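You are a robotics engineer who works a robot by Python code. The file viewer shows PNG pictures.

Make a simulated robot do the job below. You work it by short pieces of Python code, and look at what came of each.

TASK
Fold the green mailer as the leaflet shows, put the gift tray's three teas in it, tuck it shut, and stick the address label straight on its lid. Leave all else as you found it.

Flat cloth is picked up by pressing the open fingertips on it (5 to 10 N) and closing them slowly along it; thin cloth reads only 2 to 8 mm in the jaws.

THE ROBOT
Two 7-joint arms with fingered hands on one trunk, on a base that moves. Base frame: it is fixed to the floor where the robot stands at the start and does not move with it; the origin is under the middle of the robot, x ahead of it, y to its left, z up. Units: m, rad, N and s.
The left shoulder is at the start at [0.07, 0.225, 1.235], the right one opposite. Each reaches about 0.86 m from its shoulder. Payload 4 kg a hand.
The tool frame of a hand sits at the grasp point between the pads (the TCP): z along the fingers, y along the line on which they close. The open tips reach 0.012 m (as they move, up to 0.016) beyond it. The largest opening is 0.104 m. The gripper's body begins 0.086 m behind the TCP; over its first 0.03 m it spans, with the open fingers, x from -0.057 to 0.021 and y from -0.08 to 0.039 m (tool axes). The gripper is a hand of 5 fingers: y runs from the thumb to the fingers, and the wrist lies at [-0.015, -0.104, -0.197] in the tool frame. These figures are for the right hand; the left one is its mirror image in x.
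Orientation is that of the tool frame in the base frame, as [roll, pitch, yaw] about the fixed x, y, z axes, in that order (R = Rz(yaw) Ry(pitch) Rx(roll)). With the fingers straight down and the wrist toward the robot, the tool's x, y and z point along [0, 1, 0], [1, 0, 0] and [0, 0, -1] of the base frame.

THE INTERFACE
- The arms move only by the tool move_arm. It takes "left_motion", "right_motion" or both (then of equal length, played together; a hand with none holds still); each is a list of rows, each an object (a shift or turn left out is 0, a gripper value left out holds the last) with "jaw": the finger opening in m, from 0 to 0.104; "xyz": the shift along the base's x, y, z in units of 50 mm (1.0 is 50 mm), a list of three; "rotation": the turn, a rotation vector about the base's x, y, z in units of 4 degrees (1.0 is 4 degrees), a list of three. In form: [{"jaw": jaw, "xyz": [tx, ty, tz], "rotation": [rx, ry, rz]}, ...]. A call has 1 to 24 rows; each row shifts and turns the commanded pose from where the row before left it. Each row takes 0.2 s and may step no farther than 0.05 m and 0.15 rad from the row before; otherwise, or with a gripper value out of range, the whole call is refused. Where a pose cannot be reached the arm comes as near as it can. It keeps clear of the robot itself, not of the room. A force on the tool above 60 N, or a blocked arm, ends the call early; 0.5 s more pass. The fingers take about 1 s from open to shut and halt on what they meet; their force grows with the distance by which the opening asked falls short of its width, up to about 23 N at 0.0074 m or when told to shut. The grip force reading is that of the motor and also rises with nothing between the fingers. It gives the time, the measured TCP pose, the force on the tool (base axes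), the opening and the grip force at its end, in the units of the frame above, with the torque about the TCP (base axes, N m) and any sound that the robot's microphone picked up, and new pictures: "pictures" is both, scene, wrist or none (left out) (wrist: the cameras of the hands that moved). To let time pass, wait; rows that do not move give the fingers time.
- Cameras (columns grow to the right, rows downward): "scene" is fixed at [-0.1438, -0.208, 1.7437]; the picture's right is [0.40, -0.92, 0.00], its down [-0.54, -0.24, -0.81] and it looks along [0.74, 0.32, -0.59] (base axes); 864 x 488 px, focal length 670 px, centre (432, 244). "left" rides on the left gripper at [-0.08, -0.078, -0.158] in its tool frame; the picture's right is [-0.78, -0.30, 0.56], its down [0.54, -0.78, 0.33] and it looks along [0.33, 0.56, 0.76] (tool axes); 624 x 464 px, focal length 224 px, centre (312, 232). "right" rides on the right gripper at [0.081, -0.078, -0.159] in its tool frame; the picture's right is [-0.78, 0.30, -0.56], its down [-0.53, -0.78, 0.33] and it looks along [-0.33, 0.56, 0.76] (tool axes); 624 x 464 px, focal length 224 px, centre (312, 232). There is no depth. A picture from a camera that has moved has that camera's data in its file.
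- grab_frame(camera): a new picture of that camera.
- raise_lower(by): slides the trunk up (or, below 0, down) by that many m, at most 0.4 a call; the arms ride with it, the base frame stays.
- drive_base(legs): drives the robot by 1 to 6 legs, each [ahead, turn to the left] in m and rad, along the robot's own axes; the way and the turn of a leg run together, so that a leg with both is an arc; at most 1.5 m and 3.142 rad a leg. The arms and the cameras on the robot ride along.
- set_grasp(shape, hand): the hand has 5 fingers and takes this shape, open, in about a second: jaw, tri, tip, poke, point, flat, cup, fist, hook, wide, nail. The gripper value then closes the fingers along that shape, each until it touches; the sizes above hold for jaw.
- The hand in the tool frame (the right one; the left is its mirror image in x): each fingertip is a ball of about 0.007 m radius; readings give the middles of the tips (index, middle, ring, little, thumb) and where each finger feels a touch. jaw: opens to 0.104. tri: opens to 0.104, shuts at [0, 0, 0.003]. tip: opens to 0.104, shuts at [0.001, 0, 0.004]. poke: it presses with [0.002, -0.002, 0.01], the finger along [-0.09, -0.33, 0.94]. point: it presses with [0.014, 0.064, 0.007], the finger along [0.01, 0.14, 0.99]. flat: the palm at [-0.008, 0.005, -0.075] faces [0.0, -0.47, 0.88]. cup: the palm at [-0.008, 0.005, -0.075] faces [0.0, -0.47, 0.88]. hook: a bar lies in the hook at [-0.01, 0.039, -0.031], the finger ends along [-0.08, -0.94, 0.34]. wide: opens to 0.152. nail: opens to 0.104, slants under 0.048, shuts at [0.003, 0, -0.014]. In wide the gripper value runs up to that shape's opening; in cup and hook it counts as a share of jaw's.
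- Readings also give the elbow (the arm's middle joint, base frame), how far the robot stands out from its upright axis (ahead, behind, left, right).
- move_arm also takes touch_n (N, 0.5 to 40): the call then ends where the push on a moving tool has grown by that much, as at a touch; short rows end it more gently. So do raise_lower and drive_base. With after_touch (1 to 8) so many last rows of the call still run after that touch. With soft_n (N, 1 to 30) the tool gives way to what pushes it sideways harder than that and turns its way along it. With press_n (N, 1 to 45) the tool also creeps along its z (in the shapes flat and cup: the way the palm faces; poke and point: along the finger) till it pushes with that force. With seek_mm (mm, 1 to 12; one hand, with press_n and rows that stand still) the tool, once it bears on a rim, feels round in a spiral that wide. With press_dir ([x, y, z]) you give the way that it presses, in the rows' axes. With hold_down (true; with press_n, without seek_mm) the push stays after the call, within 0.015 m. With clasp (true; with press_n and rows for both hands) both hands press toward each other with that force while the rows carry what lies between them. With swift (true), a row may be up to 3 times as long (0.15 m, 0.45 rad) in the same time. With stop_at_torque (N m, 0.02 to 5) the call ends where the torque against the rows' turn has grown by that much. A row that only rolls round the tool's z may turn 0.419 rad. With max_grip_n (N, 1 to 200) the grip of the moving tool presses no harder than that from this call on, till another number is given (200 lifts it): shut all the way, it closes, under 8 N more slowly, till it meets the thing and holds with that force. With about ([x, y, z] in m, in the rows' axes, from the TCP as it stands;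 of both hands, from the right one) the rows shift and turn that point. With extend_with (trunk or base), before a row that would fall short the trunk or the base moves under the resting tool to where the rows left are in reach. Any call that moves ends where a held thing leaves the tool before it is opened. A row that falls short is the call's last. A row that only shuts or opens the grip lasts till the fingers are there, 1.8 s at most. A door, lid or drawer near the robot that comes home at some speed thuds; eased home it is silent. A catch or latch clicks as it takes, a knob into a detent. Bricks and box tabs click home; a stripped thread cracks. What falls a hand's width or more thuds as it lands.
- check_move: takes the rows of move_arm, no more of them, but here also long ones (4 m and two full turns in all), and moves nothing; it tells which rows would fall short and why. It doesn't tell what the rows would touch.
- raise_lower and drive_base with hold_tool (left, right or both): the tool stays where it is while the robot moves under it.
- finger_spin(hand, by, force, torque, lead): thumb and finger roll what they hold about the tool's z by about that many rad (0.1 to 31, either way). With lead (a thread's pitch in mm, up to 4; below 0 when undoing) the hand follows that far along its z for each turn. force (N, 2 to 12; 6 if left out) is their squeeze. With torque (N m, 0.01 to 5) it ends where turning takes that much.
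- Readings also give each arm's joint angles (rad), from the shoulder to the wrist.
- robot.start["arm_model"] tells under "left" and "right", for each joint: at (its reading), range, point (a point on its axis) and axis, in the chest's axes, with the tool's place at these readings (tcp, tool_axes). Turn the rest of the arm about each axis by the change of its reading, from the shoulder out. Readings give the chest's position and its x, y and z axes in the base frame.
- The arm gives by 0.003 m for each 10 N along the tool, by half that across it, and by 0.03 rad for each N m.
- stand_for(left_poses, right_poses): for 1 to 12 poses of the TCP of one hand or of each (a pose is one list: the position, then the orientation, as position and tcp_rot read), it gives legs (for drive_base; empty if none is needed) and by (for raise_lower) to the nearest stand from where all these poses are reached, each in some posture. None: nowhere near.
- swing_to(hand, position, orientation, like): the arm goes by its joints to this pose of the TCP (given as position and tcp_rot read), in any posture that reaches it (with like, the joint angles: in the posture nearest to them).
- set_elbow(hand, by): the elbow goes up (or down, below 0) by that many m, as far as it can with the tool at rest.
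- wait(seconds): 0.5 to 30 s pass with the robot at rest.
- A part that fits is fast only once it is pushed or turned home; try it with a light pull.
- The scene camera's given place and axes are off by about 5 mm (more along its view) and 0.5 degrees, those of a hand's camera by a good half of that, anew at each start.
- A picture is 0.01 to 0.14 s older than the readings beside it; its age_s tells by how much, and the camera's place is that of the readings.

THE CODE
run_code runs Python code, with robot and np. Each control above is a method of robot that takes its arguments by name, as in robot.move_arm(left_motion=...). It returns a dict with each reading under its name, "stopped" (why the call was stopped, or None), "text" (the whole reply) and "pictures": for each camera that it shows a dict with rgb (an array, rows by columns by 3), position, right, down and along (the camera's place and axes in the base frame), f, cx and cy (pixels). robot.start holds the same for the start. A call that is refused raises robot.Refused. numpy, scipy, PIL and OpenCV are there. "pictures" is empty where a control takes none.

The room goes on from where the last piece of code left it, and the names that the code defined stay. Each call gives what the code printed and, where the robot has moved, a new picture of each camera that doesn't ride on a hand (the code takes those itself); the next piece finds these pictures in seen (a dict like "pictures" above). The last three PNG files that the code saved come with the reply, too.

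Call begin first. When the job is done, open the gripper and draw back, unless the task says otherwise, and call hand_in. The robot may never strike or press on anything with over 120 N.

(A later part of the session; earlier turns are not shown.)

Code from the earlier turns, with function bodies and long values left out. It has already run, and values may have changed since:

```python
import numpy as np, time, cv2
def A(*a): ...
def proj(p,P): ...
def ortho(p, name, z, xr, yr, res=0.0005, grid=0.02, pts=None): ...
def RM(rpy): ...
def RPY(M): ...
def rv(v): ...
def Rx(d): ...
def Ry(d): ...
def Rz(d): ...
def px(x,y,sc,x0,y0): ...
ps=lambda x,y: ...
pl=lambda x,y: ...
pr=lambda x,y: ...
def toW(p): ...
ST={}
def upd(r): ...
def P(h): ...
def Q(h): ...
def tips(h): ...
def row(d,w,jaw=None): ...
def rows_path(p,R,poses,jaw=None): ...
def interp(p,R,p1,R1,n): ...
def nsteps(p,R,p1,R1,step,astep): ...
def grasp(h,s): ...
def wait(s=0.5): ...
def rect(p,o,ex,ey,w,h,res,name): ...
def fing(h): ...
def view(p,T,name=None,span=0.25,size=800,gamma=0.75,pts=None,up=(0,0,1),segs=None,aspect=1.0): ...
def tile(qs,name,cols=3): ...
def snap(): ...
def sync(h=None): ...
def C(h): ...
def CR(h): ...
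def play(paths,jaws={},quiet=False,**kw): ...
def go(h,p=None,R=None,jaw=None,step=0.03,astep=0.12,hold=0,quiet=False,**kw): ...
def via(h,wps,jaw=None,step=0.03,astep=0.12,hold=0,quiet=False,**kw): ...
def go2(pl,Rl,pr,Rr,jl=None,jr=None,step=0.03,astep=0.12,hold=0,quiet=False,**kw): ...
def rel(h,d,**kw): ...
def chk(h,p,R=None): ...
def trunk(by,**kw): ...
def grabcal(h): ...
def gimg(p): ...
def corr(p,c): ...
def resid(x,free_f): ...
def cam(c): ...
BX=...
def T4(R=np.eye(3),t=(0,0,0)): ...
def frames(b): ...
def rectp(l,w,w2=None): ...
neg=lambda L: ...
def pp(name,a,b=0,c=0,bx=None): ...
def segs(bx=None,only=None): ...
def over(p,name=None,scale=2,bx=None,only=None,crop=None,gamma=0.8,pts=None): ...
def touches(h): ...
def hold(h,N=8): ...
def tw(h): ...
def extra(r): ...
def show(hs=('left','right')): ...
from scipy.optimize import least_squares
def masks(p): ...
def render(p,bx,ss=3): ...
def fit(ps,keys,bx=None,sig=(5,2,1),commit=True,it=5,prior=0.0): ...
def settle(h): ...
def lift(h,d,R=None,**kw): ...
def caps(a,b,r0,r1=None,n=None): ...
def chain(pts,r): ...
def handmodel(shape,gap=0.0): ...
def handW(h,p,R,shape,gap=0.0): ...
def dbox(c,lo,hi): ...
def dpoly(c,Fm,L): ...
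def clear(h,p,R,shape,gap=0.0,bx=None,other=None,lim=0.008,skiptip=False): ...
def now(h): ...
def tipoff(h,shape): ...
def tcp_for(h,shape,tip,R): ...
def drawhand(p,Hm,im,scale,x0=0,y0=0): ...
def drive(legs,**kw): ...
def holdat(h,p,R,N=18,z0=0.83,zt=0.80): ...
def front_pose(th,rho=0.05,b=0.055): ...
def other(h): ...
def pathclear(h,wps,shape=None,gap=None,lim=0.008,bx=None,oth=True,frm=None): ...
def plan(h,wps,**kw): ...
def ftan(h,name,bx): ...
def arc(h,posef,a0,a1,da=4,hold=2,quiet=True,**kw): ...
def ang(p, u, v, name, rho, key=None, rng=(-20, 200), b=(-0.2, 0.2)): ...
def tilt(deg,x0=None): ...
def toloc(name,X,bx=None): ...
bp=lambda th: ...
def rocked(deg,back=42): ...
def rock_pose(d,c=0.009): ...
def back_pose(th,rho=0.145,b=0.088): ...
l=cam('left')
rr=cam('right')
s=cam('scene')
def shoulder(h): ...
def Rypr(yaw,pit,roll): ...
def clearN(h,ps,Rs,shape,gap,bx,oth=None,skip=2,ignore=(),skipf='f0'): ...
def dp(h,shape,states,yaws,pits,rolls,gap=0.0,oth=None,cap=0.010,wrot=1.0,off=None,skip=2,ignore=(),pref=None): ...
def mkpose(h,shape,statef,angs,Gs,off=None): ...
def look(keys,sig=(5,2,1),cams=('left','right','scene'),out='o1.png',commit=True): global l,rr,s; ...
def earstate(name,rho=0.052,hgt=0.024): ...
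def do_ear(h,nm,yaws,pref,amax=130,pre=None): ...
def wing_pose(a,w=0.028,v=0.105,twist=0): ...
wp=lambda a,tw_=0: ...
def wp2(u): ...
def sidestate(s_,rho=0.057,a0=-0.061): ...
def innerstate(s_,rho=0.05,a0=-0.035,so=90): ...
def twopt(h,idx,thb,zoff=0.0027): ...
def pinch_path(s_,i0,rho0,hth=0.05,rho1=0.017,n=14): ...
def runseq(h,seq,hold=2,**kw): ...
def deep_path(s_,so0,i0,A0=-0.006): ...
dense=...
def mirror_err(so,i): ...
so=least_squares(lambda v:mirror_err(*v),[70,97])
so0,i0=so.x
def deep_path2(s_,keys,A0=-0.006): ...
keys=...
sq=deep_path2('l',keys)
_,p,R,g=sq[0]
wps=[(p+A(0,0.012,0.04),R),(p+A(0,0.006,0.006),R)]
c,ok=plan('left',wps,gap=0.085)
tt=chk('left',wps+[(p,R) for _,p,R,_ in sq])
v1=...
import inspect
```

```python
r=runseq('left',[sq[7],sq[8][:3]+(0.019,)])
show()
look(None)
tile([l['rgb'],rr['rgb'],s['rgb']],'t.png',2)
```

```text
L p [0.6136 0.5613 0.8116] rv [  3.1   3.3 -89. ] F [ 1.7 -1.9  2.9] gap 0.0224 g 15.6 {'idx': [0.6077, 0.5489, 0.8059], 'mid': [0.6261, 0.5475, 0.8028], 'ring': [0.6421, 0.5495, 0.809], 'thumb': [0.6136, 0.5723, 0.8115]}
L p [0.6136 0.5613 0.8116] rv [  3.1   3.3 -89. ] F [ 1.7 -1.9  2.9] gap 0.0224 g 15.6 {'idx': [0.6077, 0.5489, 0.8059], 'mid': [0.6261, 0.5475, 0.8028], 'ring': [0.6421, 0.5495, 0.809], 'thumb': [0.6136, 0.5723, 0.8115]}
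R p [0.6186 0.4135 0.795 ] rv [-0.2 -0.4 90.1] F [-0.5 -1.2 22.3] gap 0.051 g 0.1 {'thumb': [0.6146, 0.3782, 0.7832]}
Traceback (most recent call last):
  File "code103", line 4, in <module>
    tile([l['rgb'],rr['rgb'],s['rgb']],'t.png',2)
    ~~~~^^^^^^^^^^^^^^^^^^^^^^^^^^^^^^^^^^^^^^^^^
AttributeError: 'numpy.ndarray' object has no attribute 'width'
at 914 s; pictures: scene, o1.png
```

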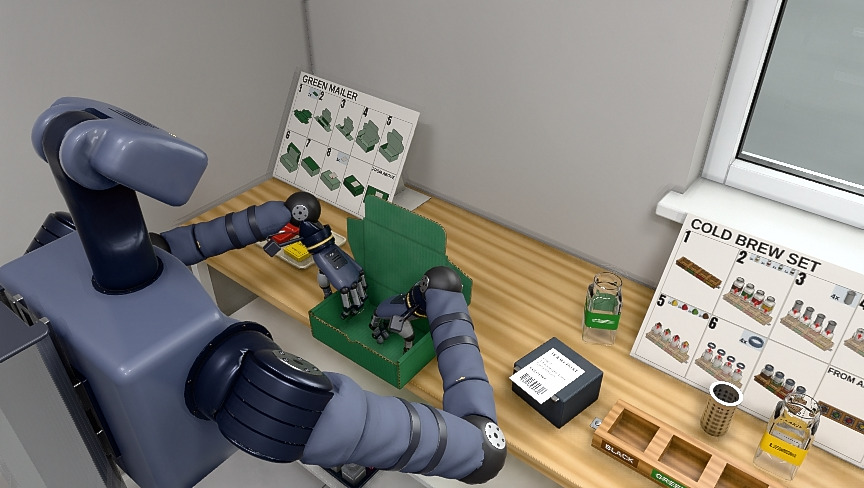

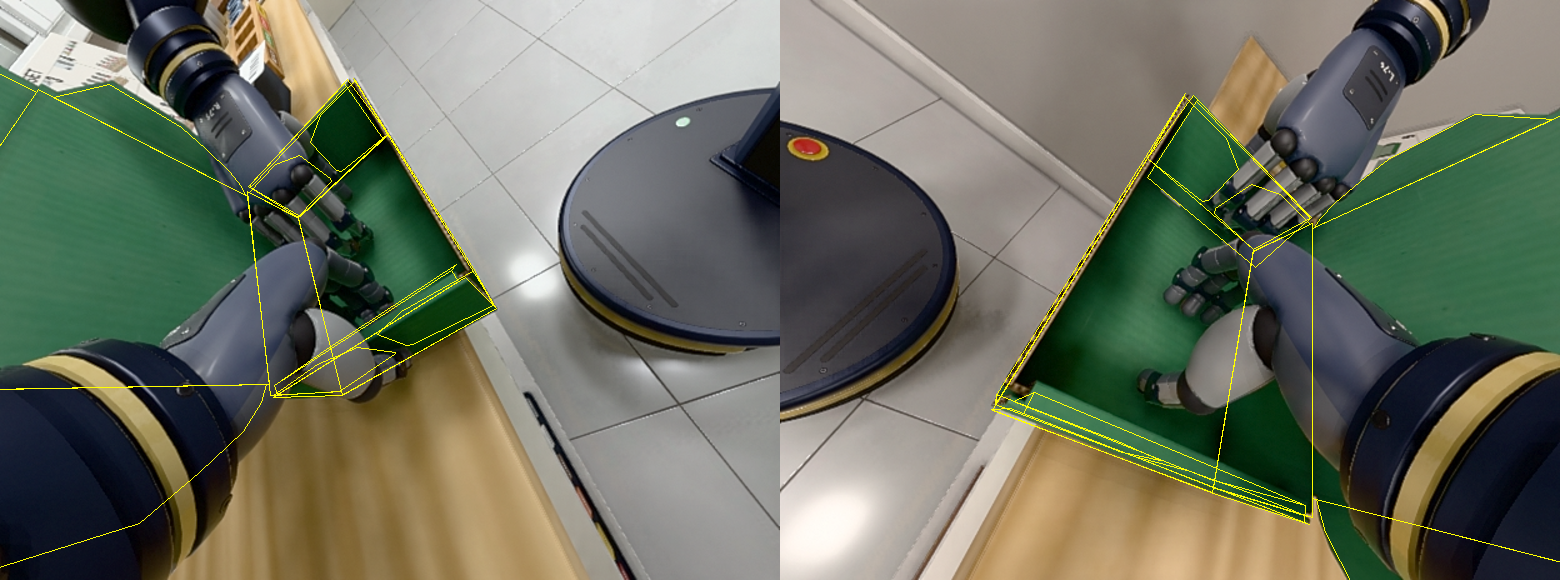

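```python
_,p9,R9,_=sq[9]
r=go('left',p9+A([0,0,0.003]),R9,jaw=0.0,max_grip_n=200)
print(r['text'][-400:])
for k in range(3):
    st=ST['left'] if isinstance(ST,dict) and 'left' in ST else None
    break
show()
```

```text
Traceback (most recent call last):
  File "code104", line 2, in <module>
    r=go('left',p9+A([0,0,0.003]),R9,jaw=0.0,max_grip_n=200)
ValueError: matmul: Input operand 1 has a mismatch in its core dimension 0, with gufunc signature (n?,k),(k,m?)->(n?,m?) (size 1 is different from 3)
at 914 s; pictures: none, as the robot has not moved
```

```python
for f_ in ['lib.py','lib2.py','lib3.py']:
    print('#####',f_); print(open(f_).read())
_,p9,R9,_=sq[9]
r=go('left',p9+A(0,0,0.003),R9,jaw=0.0,max_grip_n=200)
print(r['text'][-600:])
```

```text
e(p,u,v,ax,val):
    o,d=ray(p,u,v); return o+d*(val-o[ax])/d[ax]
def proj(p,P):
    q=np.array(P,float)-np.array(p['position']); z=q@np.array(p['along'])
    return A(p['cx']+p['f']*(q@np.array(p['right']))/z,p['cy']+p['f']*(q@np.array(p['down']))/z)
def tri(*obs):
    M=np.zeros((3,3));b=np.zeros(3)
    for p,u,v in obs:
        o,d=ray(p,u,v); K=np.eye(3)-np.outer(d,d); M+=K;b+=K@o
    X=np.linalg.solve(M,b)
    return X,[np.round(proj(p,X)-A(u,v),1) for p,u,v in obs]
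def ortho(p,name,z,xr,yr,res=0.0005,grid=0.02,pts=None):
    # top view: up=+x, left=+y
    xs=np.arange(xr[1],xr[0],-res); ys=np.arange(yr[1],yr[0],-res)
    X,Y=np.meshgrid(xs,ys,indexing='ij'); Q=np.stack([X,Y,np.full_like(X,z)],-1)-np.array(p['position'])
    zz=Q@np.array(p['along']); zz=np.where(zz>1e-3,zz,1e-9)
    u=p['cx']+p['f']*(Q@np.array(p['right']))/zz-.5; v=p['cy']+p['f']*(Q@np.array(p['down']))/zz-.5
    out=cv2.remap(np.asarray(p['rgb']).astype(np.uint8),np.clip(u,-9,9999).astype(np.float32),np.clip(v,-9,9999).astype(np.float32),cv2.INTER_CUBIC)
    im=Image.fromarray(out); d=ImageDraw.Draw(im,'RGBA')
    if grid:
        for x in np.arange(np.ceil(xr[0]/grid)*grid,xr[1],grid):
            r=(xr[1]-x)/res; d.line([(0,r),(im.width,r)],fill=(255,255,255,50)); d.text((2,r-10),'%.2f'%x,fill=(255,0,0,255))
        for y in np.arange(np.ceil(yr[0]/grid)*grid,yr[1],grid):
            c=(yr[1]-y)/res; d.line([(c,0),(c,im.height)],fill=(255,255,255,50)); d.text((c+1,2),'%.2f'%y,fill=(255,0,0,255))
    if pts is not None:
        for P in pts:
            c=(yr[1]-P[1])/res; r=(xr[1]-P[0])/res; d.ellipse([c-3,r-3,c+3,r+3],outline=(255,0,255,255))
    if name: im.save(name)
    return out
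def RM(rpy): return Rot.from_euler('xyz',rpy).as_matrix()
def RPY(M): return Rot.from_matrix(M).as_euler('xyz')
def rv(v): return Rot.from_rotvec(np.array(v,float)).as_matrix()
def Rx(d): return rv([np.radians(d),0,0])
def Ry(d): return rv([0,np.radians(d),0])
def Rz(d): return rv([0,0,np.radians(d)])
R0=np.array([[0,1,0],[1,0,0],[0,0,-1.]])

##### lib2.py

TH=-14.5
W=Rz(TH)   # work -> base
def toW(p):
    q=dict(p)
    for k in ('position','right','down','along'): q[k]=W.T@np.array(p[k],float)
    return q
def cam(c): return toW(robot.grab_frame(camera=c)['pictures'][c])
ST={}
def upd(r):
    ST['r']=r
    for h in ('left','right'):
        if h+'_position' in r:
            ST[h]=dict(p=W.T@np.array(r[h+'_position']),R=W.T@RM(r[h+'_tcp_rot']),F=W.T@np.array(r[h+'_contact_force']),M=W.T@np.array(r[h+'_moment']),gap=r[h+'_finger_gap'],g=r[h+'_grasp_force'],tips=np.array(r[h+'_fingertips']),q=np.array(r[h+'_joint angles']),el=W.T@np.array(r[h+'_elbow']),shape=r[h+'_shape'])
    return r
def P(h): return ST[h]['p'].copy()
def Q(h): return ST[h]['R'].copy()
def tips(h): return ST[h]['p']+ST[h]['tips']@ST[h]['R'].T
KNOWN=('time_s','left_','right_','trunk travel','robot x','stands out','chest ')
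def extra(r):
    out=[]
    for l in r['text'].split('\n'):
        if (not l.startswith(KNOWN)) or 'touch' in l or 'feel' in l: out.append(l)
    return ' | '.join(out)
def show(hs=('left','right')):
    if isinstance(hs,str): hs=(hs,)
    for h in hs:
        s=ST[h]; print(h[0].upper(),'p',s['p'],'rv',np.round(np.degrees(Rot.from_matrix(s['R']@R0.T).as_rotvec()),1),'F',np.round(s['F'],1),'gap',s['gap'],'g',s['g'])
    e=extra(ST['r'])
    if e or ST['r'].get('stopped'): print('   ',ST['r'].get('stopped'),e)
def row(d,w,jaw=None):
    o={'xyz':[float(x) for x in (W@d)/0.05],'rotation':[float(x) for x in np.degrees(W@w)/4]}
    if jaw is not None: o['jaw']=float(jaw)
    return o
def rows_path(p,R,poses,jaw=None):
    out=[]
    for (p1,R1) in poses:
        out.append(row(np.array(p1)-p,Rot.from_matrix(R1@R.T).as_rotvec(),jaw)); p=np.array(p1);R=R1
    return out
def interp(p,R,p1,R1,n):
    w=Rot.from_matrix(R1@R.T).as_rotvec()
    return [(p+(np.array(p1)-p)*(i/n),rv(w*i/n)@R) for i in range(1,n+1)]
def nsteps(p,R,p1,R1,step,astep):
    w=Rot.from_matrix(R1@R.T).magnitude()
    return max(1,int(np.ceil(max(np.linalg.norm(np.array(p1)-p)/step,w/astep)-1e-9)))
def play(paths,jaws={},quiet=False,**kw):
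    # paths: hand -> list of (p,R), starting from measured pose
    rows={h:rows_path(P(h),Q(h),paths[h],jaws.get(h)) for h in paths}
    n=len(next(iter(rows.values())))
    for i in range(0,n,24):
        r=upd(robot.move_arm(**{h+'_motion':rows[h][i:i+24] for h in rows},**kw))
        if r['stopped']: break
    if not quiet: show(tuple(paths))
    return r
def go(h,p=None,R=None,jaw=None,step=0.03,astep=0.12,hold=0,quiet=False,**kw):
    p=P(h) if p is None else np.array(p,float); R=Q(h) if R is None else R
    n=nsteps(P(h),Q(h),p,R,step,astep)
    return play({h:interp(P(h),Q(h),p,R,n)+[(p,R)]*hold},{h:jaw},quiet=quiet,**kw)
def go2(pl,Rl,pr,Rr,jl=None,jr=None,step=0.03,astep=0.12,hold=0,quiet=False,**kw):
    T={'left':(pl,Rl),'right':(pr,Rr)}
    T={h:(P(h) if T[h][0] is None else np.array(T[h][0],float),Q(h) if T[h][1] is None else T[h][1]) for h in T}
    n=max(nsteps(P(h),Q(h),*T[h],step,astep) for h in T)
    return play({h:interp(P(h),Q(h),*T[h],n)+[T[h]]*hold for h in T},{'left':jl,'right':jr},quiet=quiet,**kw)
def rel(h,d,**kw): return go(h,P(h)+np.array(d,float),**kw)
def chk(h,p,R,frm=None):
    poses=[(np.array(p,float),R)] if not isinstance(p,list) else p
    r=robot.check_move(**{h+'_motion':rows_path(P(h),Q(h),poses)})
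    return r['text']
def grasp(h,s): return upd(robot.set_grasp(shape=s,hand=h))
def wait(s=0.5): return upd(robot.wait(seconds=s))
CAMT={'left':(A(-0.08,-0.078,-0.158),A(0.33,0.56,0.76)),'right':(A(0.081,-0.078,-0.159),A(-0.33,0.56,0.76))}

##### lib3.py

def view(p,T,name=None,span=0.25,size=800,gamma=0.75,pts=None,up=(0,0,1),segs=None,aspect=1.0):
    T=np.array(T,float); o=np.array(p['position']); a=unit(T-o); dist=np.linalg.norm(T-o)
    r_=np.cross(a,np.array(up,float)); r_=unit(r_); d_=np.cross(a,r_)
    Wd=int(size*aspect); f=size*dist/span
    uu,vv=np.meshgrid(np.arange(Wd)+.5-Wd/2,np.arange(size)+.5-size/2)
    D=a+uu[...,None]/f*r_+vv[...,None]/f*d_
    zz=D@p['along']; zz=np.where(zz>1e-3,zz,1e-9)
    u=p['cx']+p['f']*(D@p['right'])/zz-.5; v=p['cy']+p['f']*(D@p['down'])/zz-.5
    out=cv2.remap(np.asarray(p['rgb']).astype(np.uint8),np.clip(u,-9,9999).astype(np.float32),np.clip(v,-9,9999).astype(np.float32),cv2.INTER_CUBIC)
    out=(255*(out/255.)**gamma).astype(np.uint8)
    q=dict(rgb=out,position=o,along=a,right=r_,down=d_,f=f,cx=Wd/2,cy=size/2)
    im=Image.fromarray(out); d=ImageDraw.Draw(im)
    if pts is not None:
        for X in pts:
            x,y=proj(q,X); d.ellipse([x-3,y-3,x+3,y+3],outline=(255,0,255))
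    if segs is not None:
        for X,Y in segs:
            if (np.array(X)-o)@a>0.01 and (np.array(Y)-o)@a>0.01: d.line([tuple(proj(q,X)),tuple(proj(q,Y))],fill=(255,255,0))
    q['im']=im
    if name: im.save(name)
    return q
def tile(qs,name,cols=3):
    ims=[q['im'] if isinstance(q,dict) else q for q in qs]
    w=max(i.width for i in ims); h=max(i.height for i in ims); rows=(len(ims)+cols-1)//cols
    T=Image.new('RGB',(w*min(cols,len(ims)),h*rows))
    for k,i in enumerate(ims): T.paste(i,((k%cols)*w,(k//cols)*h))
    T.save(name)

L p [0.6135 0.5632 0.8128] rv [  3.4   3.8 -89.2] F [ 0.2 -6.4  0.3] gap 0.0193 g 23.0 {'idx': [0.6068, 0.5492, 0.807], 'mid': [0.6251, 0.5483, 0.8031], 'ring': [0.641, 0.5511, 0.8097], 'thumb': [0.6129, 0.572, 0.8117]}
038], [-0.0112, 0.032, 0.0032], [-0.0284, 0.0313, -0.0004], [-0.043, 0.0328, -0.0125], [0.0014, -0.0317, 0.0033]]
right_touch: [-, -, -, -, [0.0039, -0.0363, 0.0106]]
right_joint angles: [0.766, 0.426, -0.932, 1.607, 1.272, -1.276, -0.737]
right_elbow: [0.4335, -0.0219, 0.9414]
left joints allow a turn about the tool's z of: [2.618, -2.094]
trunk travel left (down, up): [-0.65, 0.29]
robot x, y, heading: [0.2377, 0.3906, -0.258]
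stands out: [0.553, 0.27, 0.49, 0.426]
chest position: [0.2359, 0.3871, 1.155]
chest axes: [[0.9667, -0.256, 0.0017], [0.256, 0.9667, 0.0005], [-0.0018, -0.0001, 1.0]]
at 915 s; pictures: scene
```

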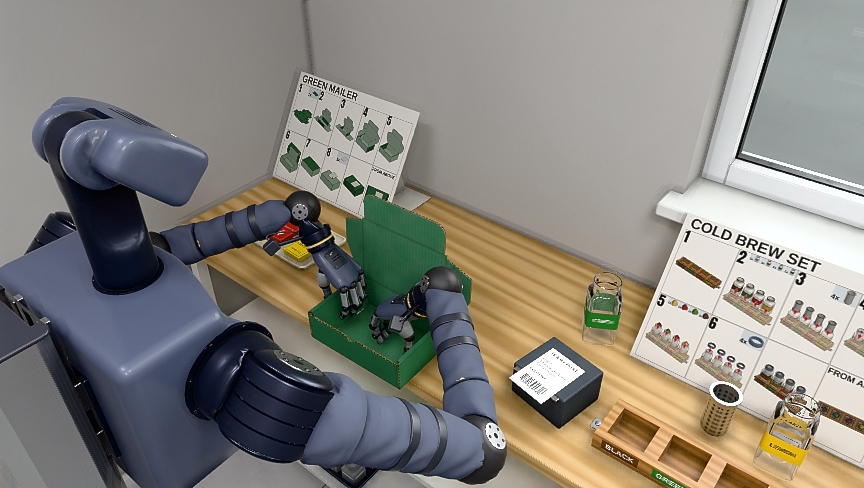

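```python
for k in range(3):
    r=go('left',C('left')+A(0,0,0.002),CR('left'),jaw=0.0,hold=2)
    if ST['left']['gap']<0.009: break
```

```text
L p [0.6135 0.5653 0.8119] rv [  3.4   4.1 -89. ] F [-1.  -4.6 -0.6] gap 0.017 g 22.0 {'idx': [0.6069, 0.5527, 0.8061], 'mid': [0.6257, 0.5534, 0.8056], 'ring': [0.6422, 0.5548, 0.8097], 'thumb': [0.6126, 0.5735, 0.8108]}
L p [0.6118 0.5653 0.8149] rv [  3.4   4.2 -89.2] F [-0.4 -3.6 -0.4] gap 0.017 g 23.1 {'idx': [0.6073, 0.5535, 0.8087], 'mid': [0.6245, 0.5541, 0.8092], 'ring': [0.6392, 0.555, 0.8123], 'thumb': [0.6117, 0.5725, 0.8144]}
L p [0.6143 0.5674 0.8165] rv [  3.8   4.3 -89. ] F [-0.5  2.3 -1.1] gap 0.011 g 22.8 {'idx': [0.6095, 0.5616, 0.8123], 'mid': [0.6253, 0.5618, 0.8129], 'ring': [0.6414, 0.5615, 0.8153], 'thumb': [0.6143, 0.5708, 0.8164]}
at 919 s; pictures: scene
```

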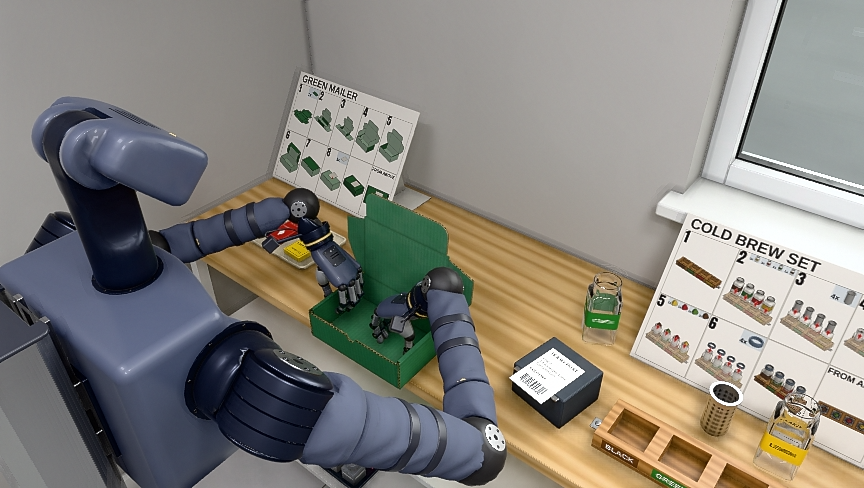

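```python
r=go('left',C('left')+A(0,0,0.001),CR('left'),jaw=0.0,hold=4)
print(extra(r))
r=wait(1.0); show()
```

```text
L p [0.614  0.5671 0.8165] rv [  3.6   4.3 -89. ] F [-0.3  0.7 -2.3] gap 0.0077 g 22.9 {'idx': [0.6085, 0.5625, 0.8131], 'mid': [0.6256, 0.5628, 0.8135], 'ring': [0.6409, 0.5628, 0.817], 'lit': [0.6573, 0.5626, 0.8283], 'thumb': [0.6148, 0.572, 0.8152]}

L p [0.6142 0.567  0.8165] rv [  3.6   4.3 -89. ] F [ 0.8  0.3 -2.1] gap 0.0079 g 23.7 {'idx': [0.6072, 0.5628, 0.8129], 'mid': [0.6263, 0.5618, 0.8127], 'ring': [0.6414, 0.5627, 0.8156], 'lit': [0.6569, 0.563, 0.8279], 'thumb': [0.6147, 0.5725, 0.815]}
R p [0.6185 0.4153 0.7961] rv [ 1.  -1.3 90.1] F [-1.9 -1.9 23.2] gap 0.0511 g 0.1 {'idx': [0.6091, 0.4508, 0.7855], 'mid': [0.6272, 0.4466, 0.7855], 'thumb': [0.6153, 0.3789, 0.785]}
at 921 s; pictures: scene
```

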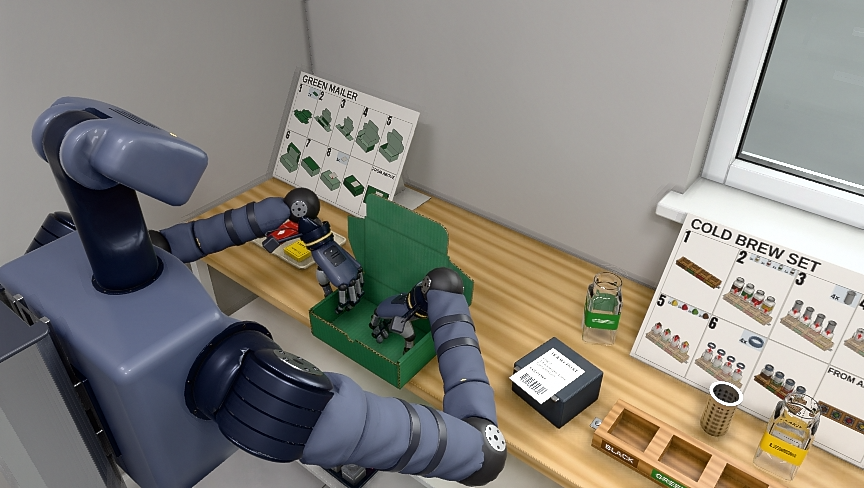

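```python
r=go('left',C('left')+A(0,0,-0.002),CR('left'),jaw=0.0,hold=3)
print(extra(r))
r=go('left',C('left'),CR('left'),jaw=0.04,hold=5)
print(extra(r)); print([x for x in r['text'].split('\n') if 'heard' in x or 'sound' in x])
```

```text
L p [0.6142 0.5668 0.8162] rv [  3.7   4.4 -89. ] F [-1.6  0.8 -0.8] gap 0.008 g 23.2 {'idx': [0.6087, 0.5623, 0.8125], 'mid': [0.6256, 0.562, 0.8123], 'ring': [0.642, 0.5632, 0.8152], 'lit': [0.6577, 0.563, 0.8279], 'thumb': [0.6137, 0.5721, 0.8145]}

L p [0.6143 0.5668 0.8188] rv [  3.6   4.3 -88.9] F [0.1 0.  0. ] gap 0.0395 g 0.1 
     heard: click, click
heard: click, click
['heard: click, click']
at 926 s; pictures: scene
```

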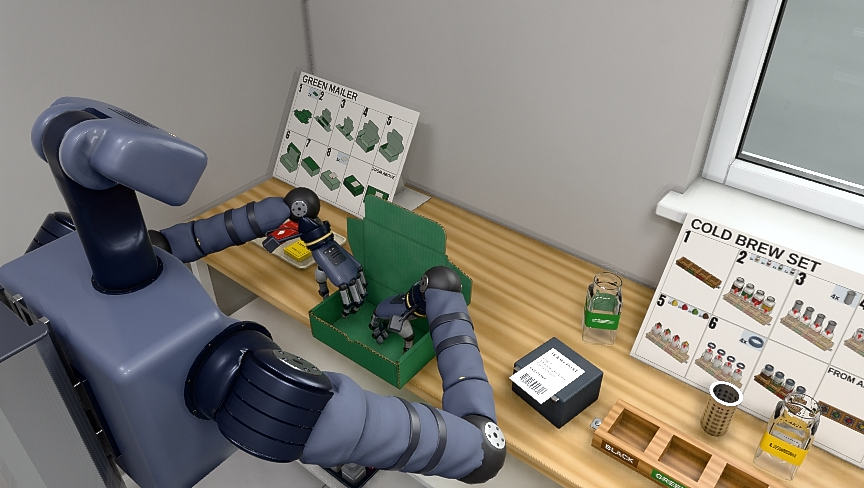

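```python
BX['il']=180
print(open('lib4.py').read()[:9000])
r=lift('left',0.10)
look(['x','y','yaw','front','back','lid','wl','wr','tuck'])
print(BX)
```

```text
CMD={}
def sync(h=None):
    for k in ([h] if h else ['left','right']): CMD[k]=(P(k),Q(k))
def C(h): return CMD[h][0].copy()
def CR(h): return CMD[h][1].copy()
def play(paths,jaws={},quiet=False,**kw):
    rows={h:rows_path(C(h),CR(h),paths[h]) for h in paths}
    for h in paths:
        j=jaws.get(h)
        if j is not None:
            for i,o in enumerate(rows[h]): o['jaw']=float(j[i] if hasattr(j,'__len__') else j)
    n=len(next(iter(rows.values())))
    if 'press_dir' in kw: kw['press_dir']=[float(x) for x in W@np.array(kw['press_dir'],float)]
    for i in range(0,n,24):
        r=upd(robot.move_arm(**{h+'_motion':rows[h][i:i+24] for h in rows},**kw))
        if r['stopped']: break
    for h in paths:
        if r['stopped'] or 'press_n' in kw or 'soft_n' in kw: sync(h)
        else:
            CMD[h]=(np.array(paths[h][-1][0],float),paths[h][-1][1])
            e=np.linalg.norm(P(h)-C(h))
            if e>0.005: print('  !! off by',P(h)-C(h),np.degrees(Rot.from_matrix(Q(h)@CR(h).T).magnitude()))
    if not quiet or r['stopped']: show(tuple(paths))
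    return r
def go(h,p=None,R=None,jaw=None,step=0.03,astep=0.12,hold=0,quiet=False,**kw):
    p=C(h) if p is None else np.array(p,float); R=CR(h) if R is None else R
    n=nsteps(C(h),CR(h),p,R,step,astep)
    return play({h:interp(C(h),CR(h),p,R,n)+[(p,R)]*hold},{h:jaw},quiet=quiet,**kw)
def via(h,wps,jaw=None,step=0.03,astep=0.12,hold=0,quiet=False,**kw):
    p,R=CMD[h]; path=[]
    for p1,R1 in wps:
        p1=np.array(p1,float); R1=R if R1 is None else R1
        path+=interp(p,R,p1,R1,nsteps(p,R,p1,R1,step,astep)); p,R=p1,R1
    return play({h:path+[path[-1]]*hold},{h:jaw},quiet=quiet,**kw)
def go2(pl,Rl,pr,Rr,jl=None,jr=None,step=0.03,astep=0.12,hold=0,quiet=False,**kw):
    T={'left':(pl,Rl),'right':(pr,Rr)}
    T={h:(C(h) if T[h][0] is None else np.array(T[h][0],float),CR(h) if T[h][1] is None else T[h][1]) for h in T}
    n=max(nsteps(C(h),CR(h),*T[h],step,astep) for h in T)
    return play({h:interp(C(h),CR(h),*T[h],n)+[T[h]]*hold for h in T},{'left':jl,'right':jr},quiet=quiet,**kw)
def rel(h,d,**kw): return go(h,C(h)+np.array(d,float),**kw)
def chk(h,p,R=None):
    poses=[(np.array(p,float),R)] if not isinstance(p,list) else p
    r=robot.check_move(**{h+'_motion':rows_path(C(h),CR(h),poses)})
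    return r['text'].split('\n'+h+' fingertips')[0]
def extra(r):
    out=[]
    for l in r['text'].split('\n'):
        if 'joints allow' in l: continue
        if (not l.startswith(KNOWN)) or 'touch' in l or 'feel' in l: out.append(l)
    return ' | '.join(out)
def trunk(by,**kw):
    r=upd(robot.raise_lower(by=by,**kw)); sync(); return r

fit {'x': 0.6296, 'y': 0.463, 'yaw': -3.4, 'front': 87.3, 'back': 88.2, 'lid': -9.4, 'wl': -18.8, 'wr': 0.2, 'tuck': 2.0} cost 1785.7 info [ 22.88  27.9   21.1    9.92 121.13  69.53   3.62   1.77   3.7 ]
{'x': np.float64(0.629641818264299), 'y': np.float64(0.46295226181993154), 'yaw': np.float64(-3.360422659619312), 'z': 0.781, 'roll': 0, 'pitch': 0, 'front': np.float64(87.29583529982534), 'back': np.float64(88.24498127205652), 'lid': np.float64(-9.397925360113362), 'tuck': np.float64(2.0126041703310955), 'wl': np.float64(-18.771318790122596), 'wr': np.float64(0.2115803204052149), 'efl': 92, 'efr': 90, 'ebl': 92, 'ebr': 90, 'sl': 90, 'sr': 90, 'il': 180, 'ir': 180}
at 928 s; pictures: scene, o1.png
```

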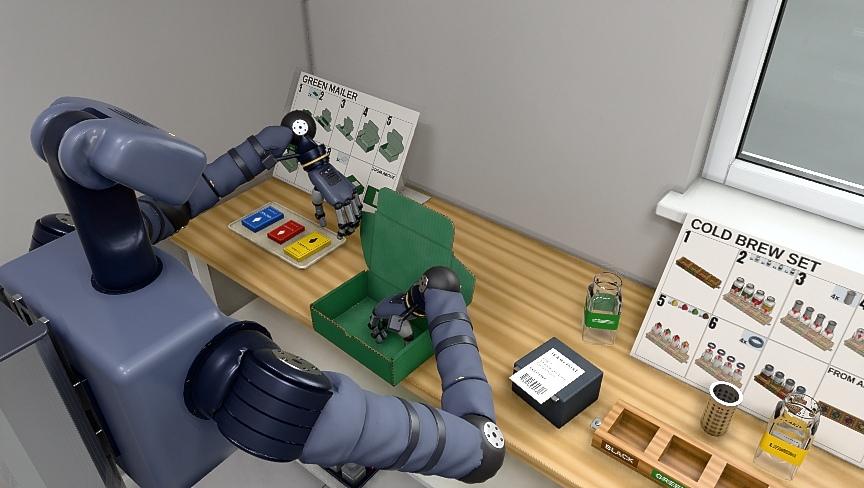

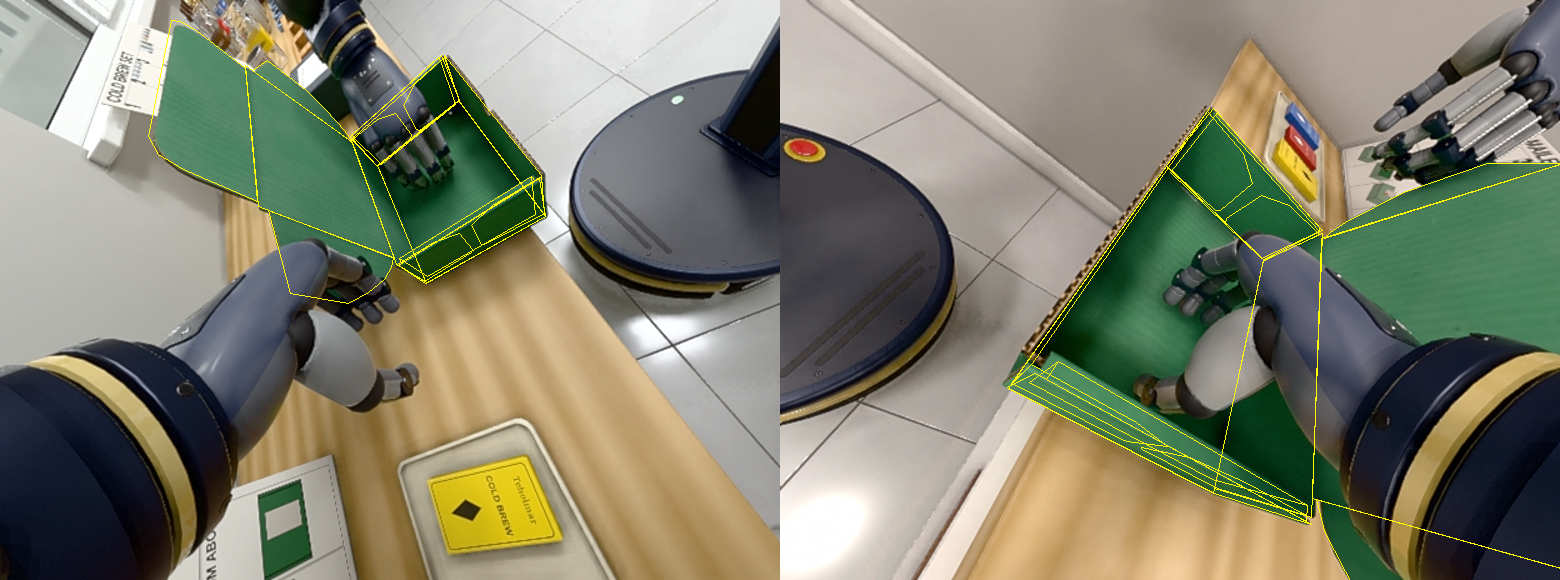

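```python
show()
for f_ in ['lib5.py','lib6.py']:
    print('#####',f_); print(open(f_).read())
```

```text
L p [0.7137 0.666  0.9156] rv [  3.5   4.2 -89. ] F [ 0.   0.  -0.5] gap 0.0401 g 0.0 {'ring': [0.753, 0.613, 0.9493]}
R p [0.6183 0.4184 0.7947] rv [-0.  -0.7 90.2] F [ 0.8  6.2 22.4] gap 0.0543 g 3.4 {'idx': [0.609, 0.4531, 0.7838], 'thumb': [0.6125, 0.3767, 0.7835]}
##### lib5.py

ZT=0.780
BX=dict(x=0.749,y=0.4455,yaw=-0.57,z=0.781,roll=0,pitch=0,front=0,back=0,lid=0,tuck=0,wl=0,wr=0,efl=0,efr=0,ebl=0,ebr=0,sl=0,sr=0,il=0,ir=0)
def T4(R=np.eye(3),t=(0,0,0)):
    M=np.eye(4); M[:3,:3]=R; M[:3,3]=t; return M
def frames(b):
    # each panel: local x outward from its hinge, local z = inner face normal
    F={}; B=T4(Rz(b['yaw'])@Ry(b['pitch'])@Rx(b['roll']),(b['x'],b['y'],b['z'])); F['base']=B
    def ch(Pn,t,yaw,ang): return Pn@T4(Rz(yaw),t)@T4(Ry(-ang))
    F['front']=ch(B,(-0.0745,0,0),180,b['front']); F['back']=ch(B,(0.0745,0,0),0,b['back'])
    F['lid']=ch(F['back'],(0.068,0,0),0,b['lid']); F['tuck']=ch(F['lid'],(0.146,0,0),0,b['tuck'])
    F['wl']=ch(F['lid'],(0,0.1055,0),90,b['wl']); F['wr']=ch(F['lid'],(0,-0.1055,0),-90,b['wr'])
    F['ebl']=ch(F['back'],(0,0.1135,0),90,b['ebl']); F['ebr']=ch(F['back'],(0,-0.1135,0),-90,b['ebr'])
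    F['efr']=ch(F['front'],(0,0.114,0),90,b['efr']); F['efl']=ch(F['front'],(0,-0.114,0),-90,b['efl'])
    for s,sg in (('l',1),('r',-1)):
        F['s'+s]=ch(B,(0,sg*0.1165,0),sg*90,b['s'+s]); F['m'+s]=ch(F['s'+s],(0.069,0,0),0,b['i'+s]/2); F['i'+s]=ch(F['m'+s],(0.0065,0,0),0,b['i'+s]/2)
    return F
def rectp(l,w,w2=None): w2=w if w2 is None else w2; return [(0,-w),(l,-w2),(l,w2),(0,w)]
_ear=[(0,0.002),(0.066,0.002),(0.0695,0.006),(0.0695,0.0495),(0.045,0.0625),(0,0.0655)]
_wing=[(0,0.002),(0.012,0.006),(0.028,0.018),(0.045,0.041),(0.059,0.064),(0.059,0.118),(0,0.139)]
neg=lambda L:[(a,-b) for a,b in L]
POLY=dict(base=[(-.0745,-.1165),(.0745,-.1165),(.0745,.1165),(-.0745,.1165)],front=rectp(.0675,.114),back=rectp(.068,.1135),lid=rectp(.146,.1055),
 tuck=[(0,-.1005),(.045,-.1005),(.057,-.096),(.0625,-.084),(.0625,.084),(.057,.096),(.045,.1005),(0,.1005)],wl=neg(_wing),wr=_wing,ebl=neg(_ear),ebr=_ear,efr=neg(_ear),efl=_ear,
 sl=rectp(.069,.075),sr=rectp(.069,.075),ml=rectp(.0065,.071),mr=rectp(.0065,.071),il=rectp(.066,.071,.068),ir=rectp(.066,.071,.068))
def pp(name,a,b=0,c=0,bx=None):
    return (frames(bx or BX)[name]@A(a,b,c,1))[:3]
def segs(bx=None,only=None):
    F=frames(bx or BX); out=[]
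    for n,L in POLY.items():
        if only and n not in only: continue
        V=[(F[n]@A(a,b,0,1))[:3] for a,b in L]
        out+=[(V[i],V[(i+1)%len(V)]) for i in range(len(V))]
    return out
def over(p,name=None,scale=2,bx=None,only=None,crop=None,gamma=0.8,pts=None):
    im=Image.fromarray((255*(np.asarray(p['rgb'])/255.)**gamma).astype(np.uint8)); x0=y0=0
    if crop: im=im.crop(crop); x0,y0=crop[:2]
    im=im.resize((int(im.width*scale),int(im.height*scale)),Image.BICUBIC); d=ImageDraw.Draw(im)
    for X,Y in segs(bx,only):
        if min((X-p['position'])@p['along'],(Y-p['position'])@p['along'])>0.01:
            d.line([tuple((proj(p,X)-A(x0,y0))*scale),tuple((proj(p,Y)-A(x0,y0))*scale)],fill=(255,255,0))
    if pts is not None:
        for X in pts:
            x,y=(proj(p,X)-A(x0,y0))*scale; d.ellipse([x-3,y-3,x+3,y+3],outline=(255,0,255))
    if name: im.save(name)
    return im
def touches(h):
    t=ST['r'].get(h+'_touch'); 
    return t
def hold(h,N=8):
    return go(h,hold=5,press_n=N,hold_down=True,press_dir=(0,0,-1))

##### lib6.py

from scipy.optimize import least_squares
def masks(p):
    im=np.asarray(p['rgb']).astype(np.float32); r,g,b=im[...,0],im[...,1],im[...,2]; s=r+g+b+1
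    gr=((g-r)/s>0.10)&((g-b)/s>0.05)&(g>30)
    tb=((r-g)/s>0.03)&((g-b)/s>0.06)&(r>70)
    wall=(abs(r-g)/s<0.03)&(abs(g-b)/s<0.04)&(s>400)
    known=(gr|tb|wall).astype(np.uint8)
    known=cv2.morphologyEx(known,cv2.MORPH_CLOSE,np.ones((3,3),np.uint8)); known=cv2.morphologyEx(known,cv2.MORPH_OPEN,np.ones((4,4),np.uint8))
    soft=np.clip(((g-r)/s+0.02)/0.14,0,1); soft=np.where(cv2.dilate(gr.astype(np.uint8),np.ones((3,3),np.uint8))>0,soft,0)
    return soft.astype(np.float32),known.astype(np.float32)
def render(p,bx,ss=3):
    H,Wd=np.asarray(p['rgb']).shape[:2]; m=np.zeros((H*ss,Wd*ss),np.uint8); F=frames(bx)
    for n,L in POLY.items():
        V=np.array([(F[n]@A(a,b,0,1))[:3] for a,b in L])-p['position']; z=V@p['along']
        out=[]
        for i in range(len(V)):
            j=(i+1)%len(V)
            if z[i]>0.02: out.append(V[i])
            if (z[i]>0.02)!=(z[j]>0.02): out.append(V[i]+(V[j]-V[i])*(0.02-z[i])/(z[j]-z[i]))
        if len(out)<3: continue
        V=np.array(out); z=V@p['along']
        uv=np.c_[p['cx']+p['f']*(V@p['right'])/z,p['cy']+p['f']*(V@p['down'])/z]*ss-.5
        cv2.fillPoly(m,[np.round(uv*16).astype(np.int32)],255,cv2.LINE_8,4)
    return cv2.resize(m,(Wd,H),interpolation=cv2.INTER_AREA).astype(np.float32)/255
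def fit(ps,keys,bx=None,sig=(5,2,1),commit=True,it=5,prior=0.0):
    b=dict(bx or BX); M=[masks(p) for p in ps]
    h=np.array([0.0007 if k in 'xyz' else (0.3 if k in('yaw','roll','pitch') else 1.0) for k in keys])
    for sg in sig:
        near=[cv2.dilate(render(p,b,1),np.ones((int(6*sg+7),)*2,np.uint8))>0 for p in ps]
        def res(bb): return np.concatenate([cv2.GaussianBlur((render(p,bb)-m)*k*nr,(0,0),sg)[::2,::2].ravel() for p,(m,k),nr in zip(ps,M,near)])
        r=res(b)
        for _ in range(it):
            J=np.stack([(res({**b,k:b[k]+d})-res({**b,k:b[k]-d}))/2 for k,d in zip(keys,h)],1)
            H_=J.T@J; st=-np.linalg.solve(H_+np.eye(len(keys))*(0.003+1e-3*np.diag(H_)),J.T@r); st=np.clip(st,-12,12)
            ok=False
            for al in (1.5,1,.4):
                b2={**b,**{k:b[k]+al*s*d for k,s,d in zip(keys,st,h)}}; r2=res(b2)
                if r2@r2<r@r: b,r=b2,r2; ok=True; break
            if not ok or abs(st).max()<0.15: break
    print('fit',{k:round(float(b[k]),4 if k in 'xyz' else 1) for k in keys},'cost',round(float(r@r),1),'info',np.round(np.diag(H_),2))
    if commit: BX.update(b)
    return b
at 928 s; pictures: none, as the robot has not moved
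```

```python
r=go('left',C('left')+A(-0.04,0.02,0.0),CR('left'),step=0.015)
r=go('left',A(0.63,0.66,0.93),Rypr(-89,0,0))
look(['x','y','yaw','front','back','lid','wl','wr','tuck'])
show()
```

```text
L p [0.6735 0.6875 0.9189] rv [  3.6   4.2 -88.9] F [-0.1  0.4  0.3] gap 0.0401 g 0.0 
L p [0.6298 0.6613 0.9308] rv [  0.3  -0.  -89. ] F [0.2 0.9 0.7] gap 0.0401 g 0.2 
fit {'x': 0.6305, 'y': 0.4616, 'yaw': -3.5, 'front': 87.0, 'back': 87.3, 'lid': -5.0, 'wl': -10.4, 'wr': 1.4, 'tuck': 2.5} cost 1511.5 info [ 14.52  24.54  19.93   0.9  100.65  53.     5.65   0.9    2.72]
L p [0.6298 0.6613 0.9308] rv [  0.3  -0.  -89. ] F [0.2 0.9 0.7] gap 0.0401 g 0.2 
R p [0.6179 0.4139 0.7945] rv [ 0.2 -0.5 90.1] F [-0.8 -2.9 21.5] gap 0.0497 g 0.1 {'idx': [0.6085, 0.4437, 0.7835], 'thumb': [0.6129, 0.3763, 0.783]}
at 930 s; pictures: scene, o1.png
```

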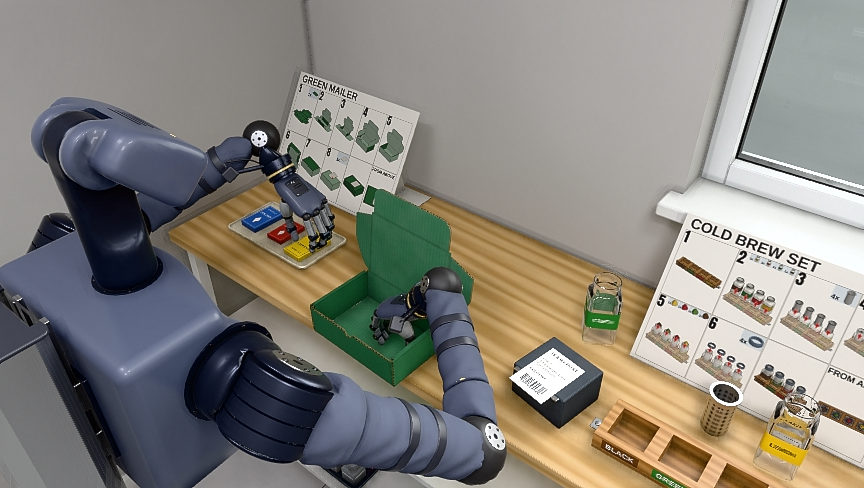

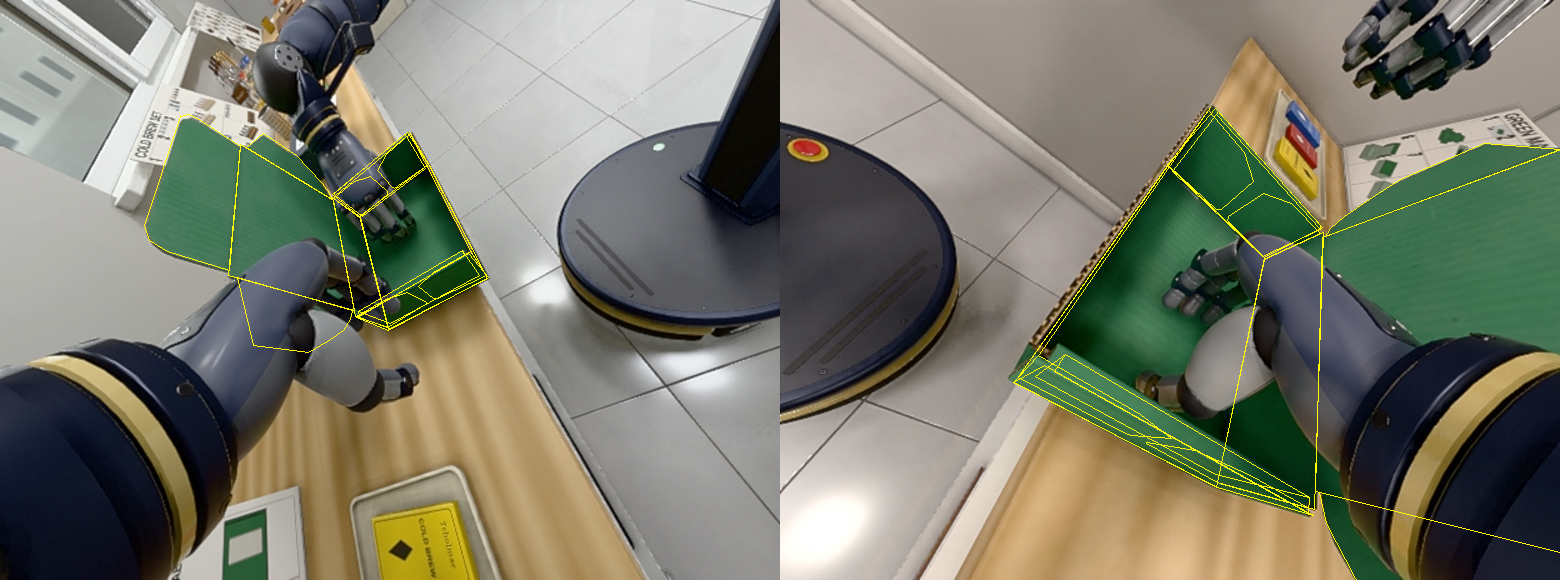

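```python
print(plan('right',[(P('right')+A(0,0,0.02),Q('right')),(P('right')+A(0,0,0.13),Q('right'))],gap=0.05))
r=lift('right',A(0,0,0.012))
r=go('right',C('right')+A(0,0,0.11),CR('right'))
look(['x','y','yaw','front','back','lid','wl','wr','tuck'])
show()
```

```text
clear: {'th/mr': (7, 0), 'th/ir': (7, 0)} | every row is in reach
({'th/mr': (7, 0), 'th/ir': (7, 0)}, True)
R p [0.6192 0.4138 0.7938] rv [ 0.3 -0.3 90.1] F [1.5 0.5 0.1] gap 0.0501 g 0.0 
    stopped in row 2 (right hand): the held thing left the tool 
R p [0.6177 0.4124 0.905 ] rv [ 0.3 -0.3 90.1] F [-0.1  0.7  0.2] gap 0.05 g 0.0 
fit {'x': 0.6297, 'y': 0.462, 'yaw': -3.3, 'front': 85.9, 'back': 94.3, 'lid': -13.7, 'wl': -17.5, 'wr': -8.9, 'tuck': -1.1} cost 1592.4 info [ 14.55  16.58  14.76  11.22 104.3   63.86   1.35   1.58   5.2 ]
L p [0.6316 0.6603 0.9307] rv [ -0.1   0.1 -89. ] F [-0.4  0.1 -0.5] gap 0.0401 g 0.0 
R p [0.6177 0.4124 0.905 ] rv [ 0.3 -0.3 90.1] F [-0.1  0.7  0.2] gap 0.05 g 0.0
at 932 s; pictures: scene, o1.png
```

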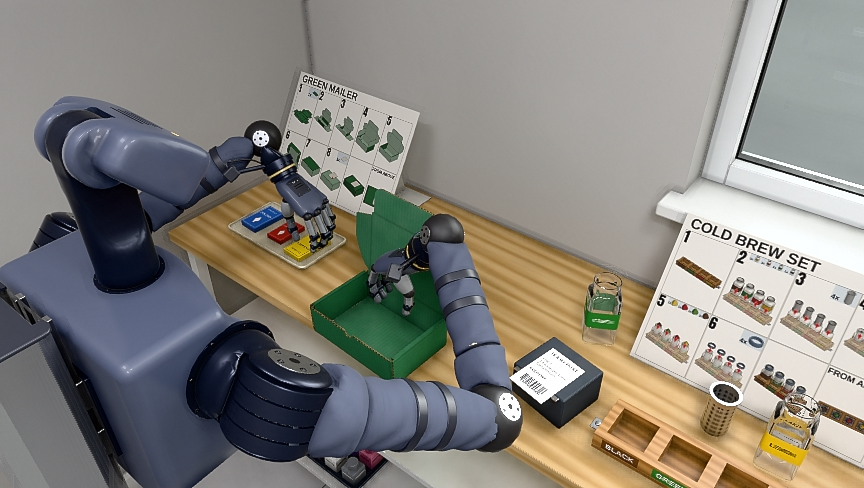

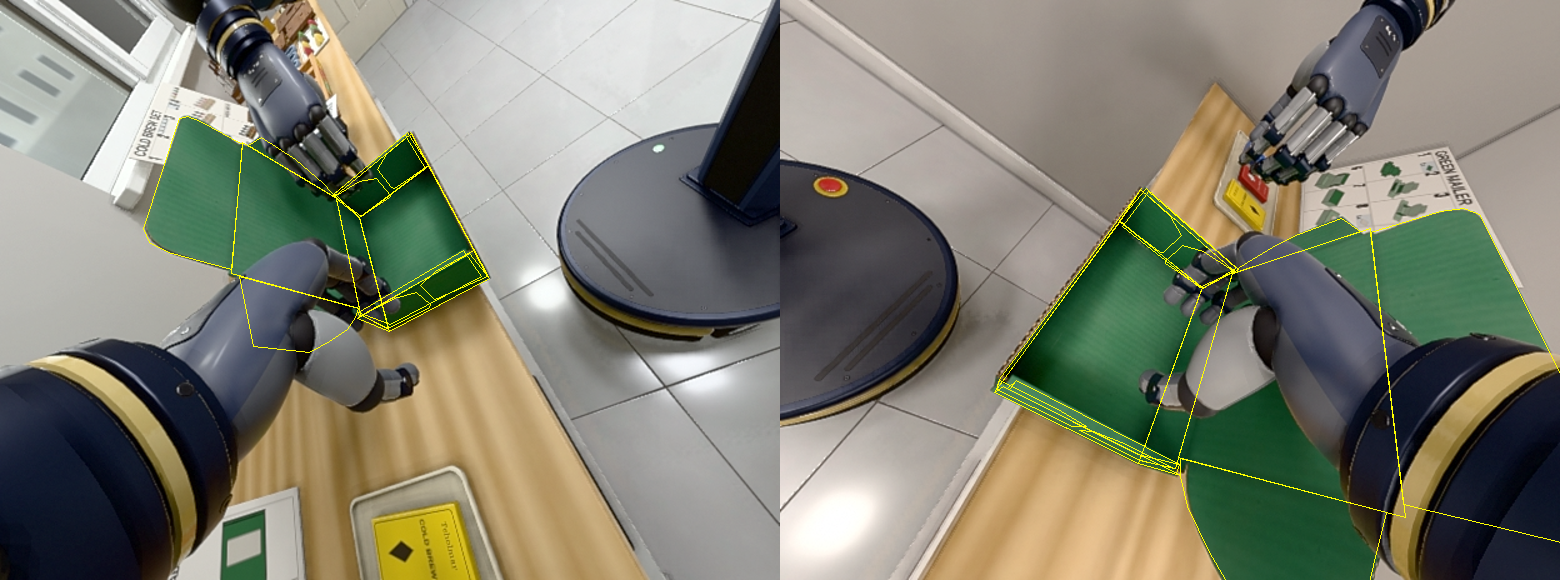

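```python
BX.update(back=88,lid=-6,wl=-10,wr=0,tuck=0)
def lift(h,d,R=None,**kw):
    d=np.array(d,float); assert d.shape==(3,)
    R=Q(h) if R is None else R
    sync(h)
    return go(h,P(h)+d,R,**kw)
pf=pp('front',0.04,-0.012,0); print(pf, pp('front',0.04,0.012,0))
Rf=Rypr(BX['yaw'],0,0)
wps=[(A(0.56,0.42,0.92),Rypr(60,0,0)),(A(0.553,0.47,0.90),Rf)]
print(plan('right',wps,gap=0.05))
r=via('right',wps,jaw=0.04)
r=go('left',A(0.60,0.70,0.96),Rypr(-70,0,0))
look(['x','y','yaw','front','back','lid','wl','wr','tuck'])
```

```text
[0.5532 0.4785 0.8209] [0.5518 0.4546 0.8209]
clear: {} | every row is in reach
({}, True)
R p [0.5511 0.47   0.9007] rv [ 0.2 -0.1 -3.4] F [0.3 0.6 0. ] gap 0.04 g 0.1 
L p [0.6008 0.7015 0.9618] rv [  0.2  -0.  -70.1] F [-0.3 -0.2  0.4] gap 0.0401 g 0.0 
fit {'x': 0.6272, 'y': 0.462, 'yaw': -3.4, 'front': 87.6, 'back': 90.5, 'lid': -7.7, 'wl': -18.3, 'wr': -4.7, 'tuck': -9.6} cost 251.6 info [ 9.41 13.91 12.61  0.14 78.95 46.04  2.46  1.72  4.56]
at 937 s; pictures: scene, o1.png
```

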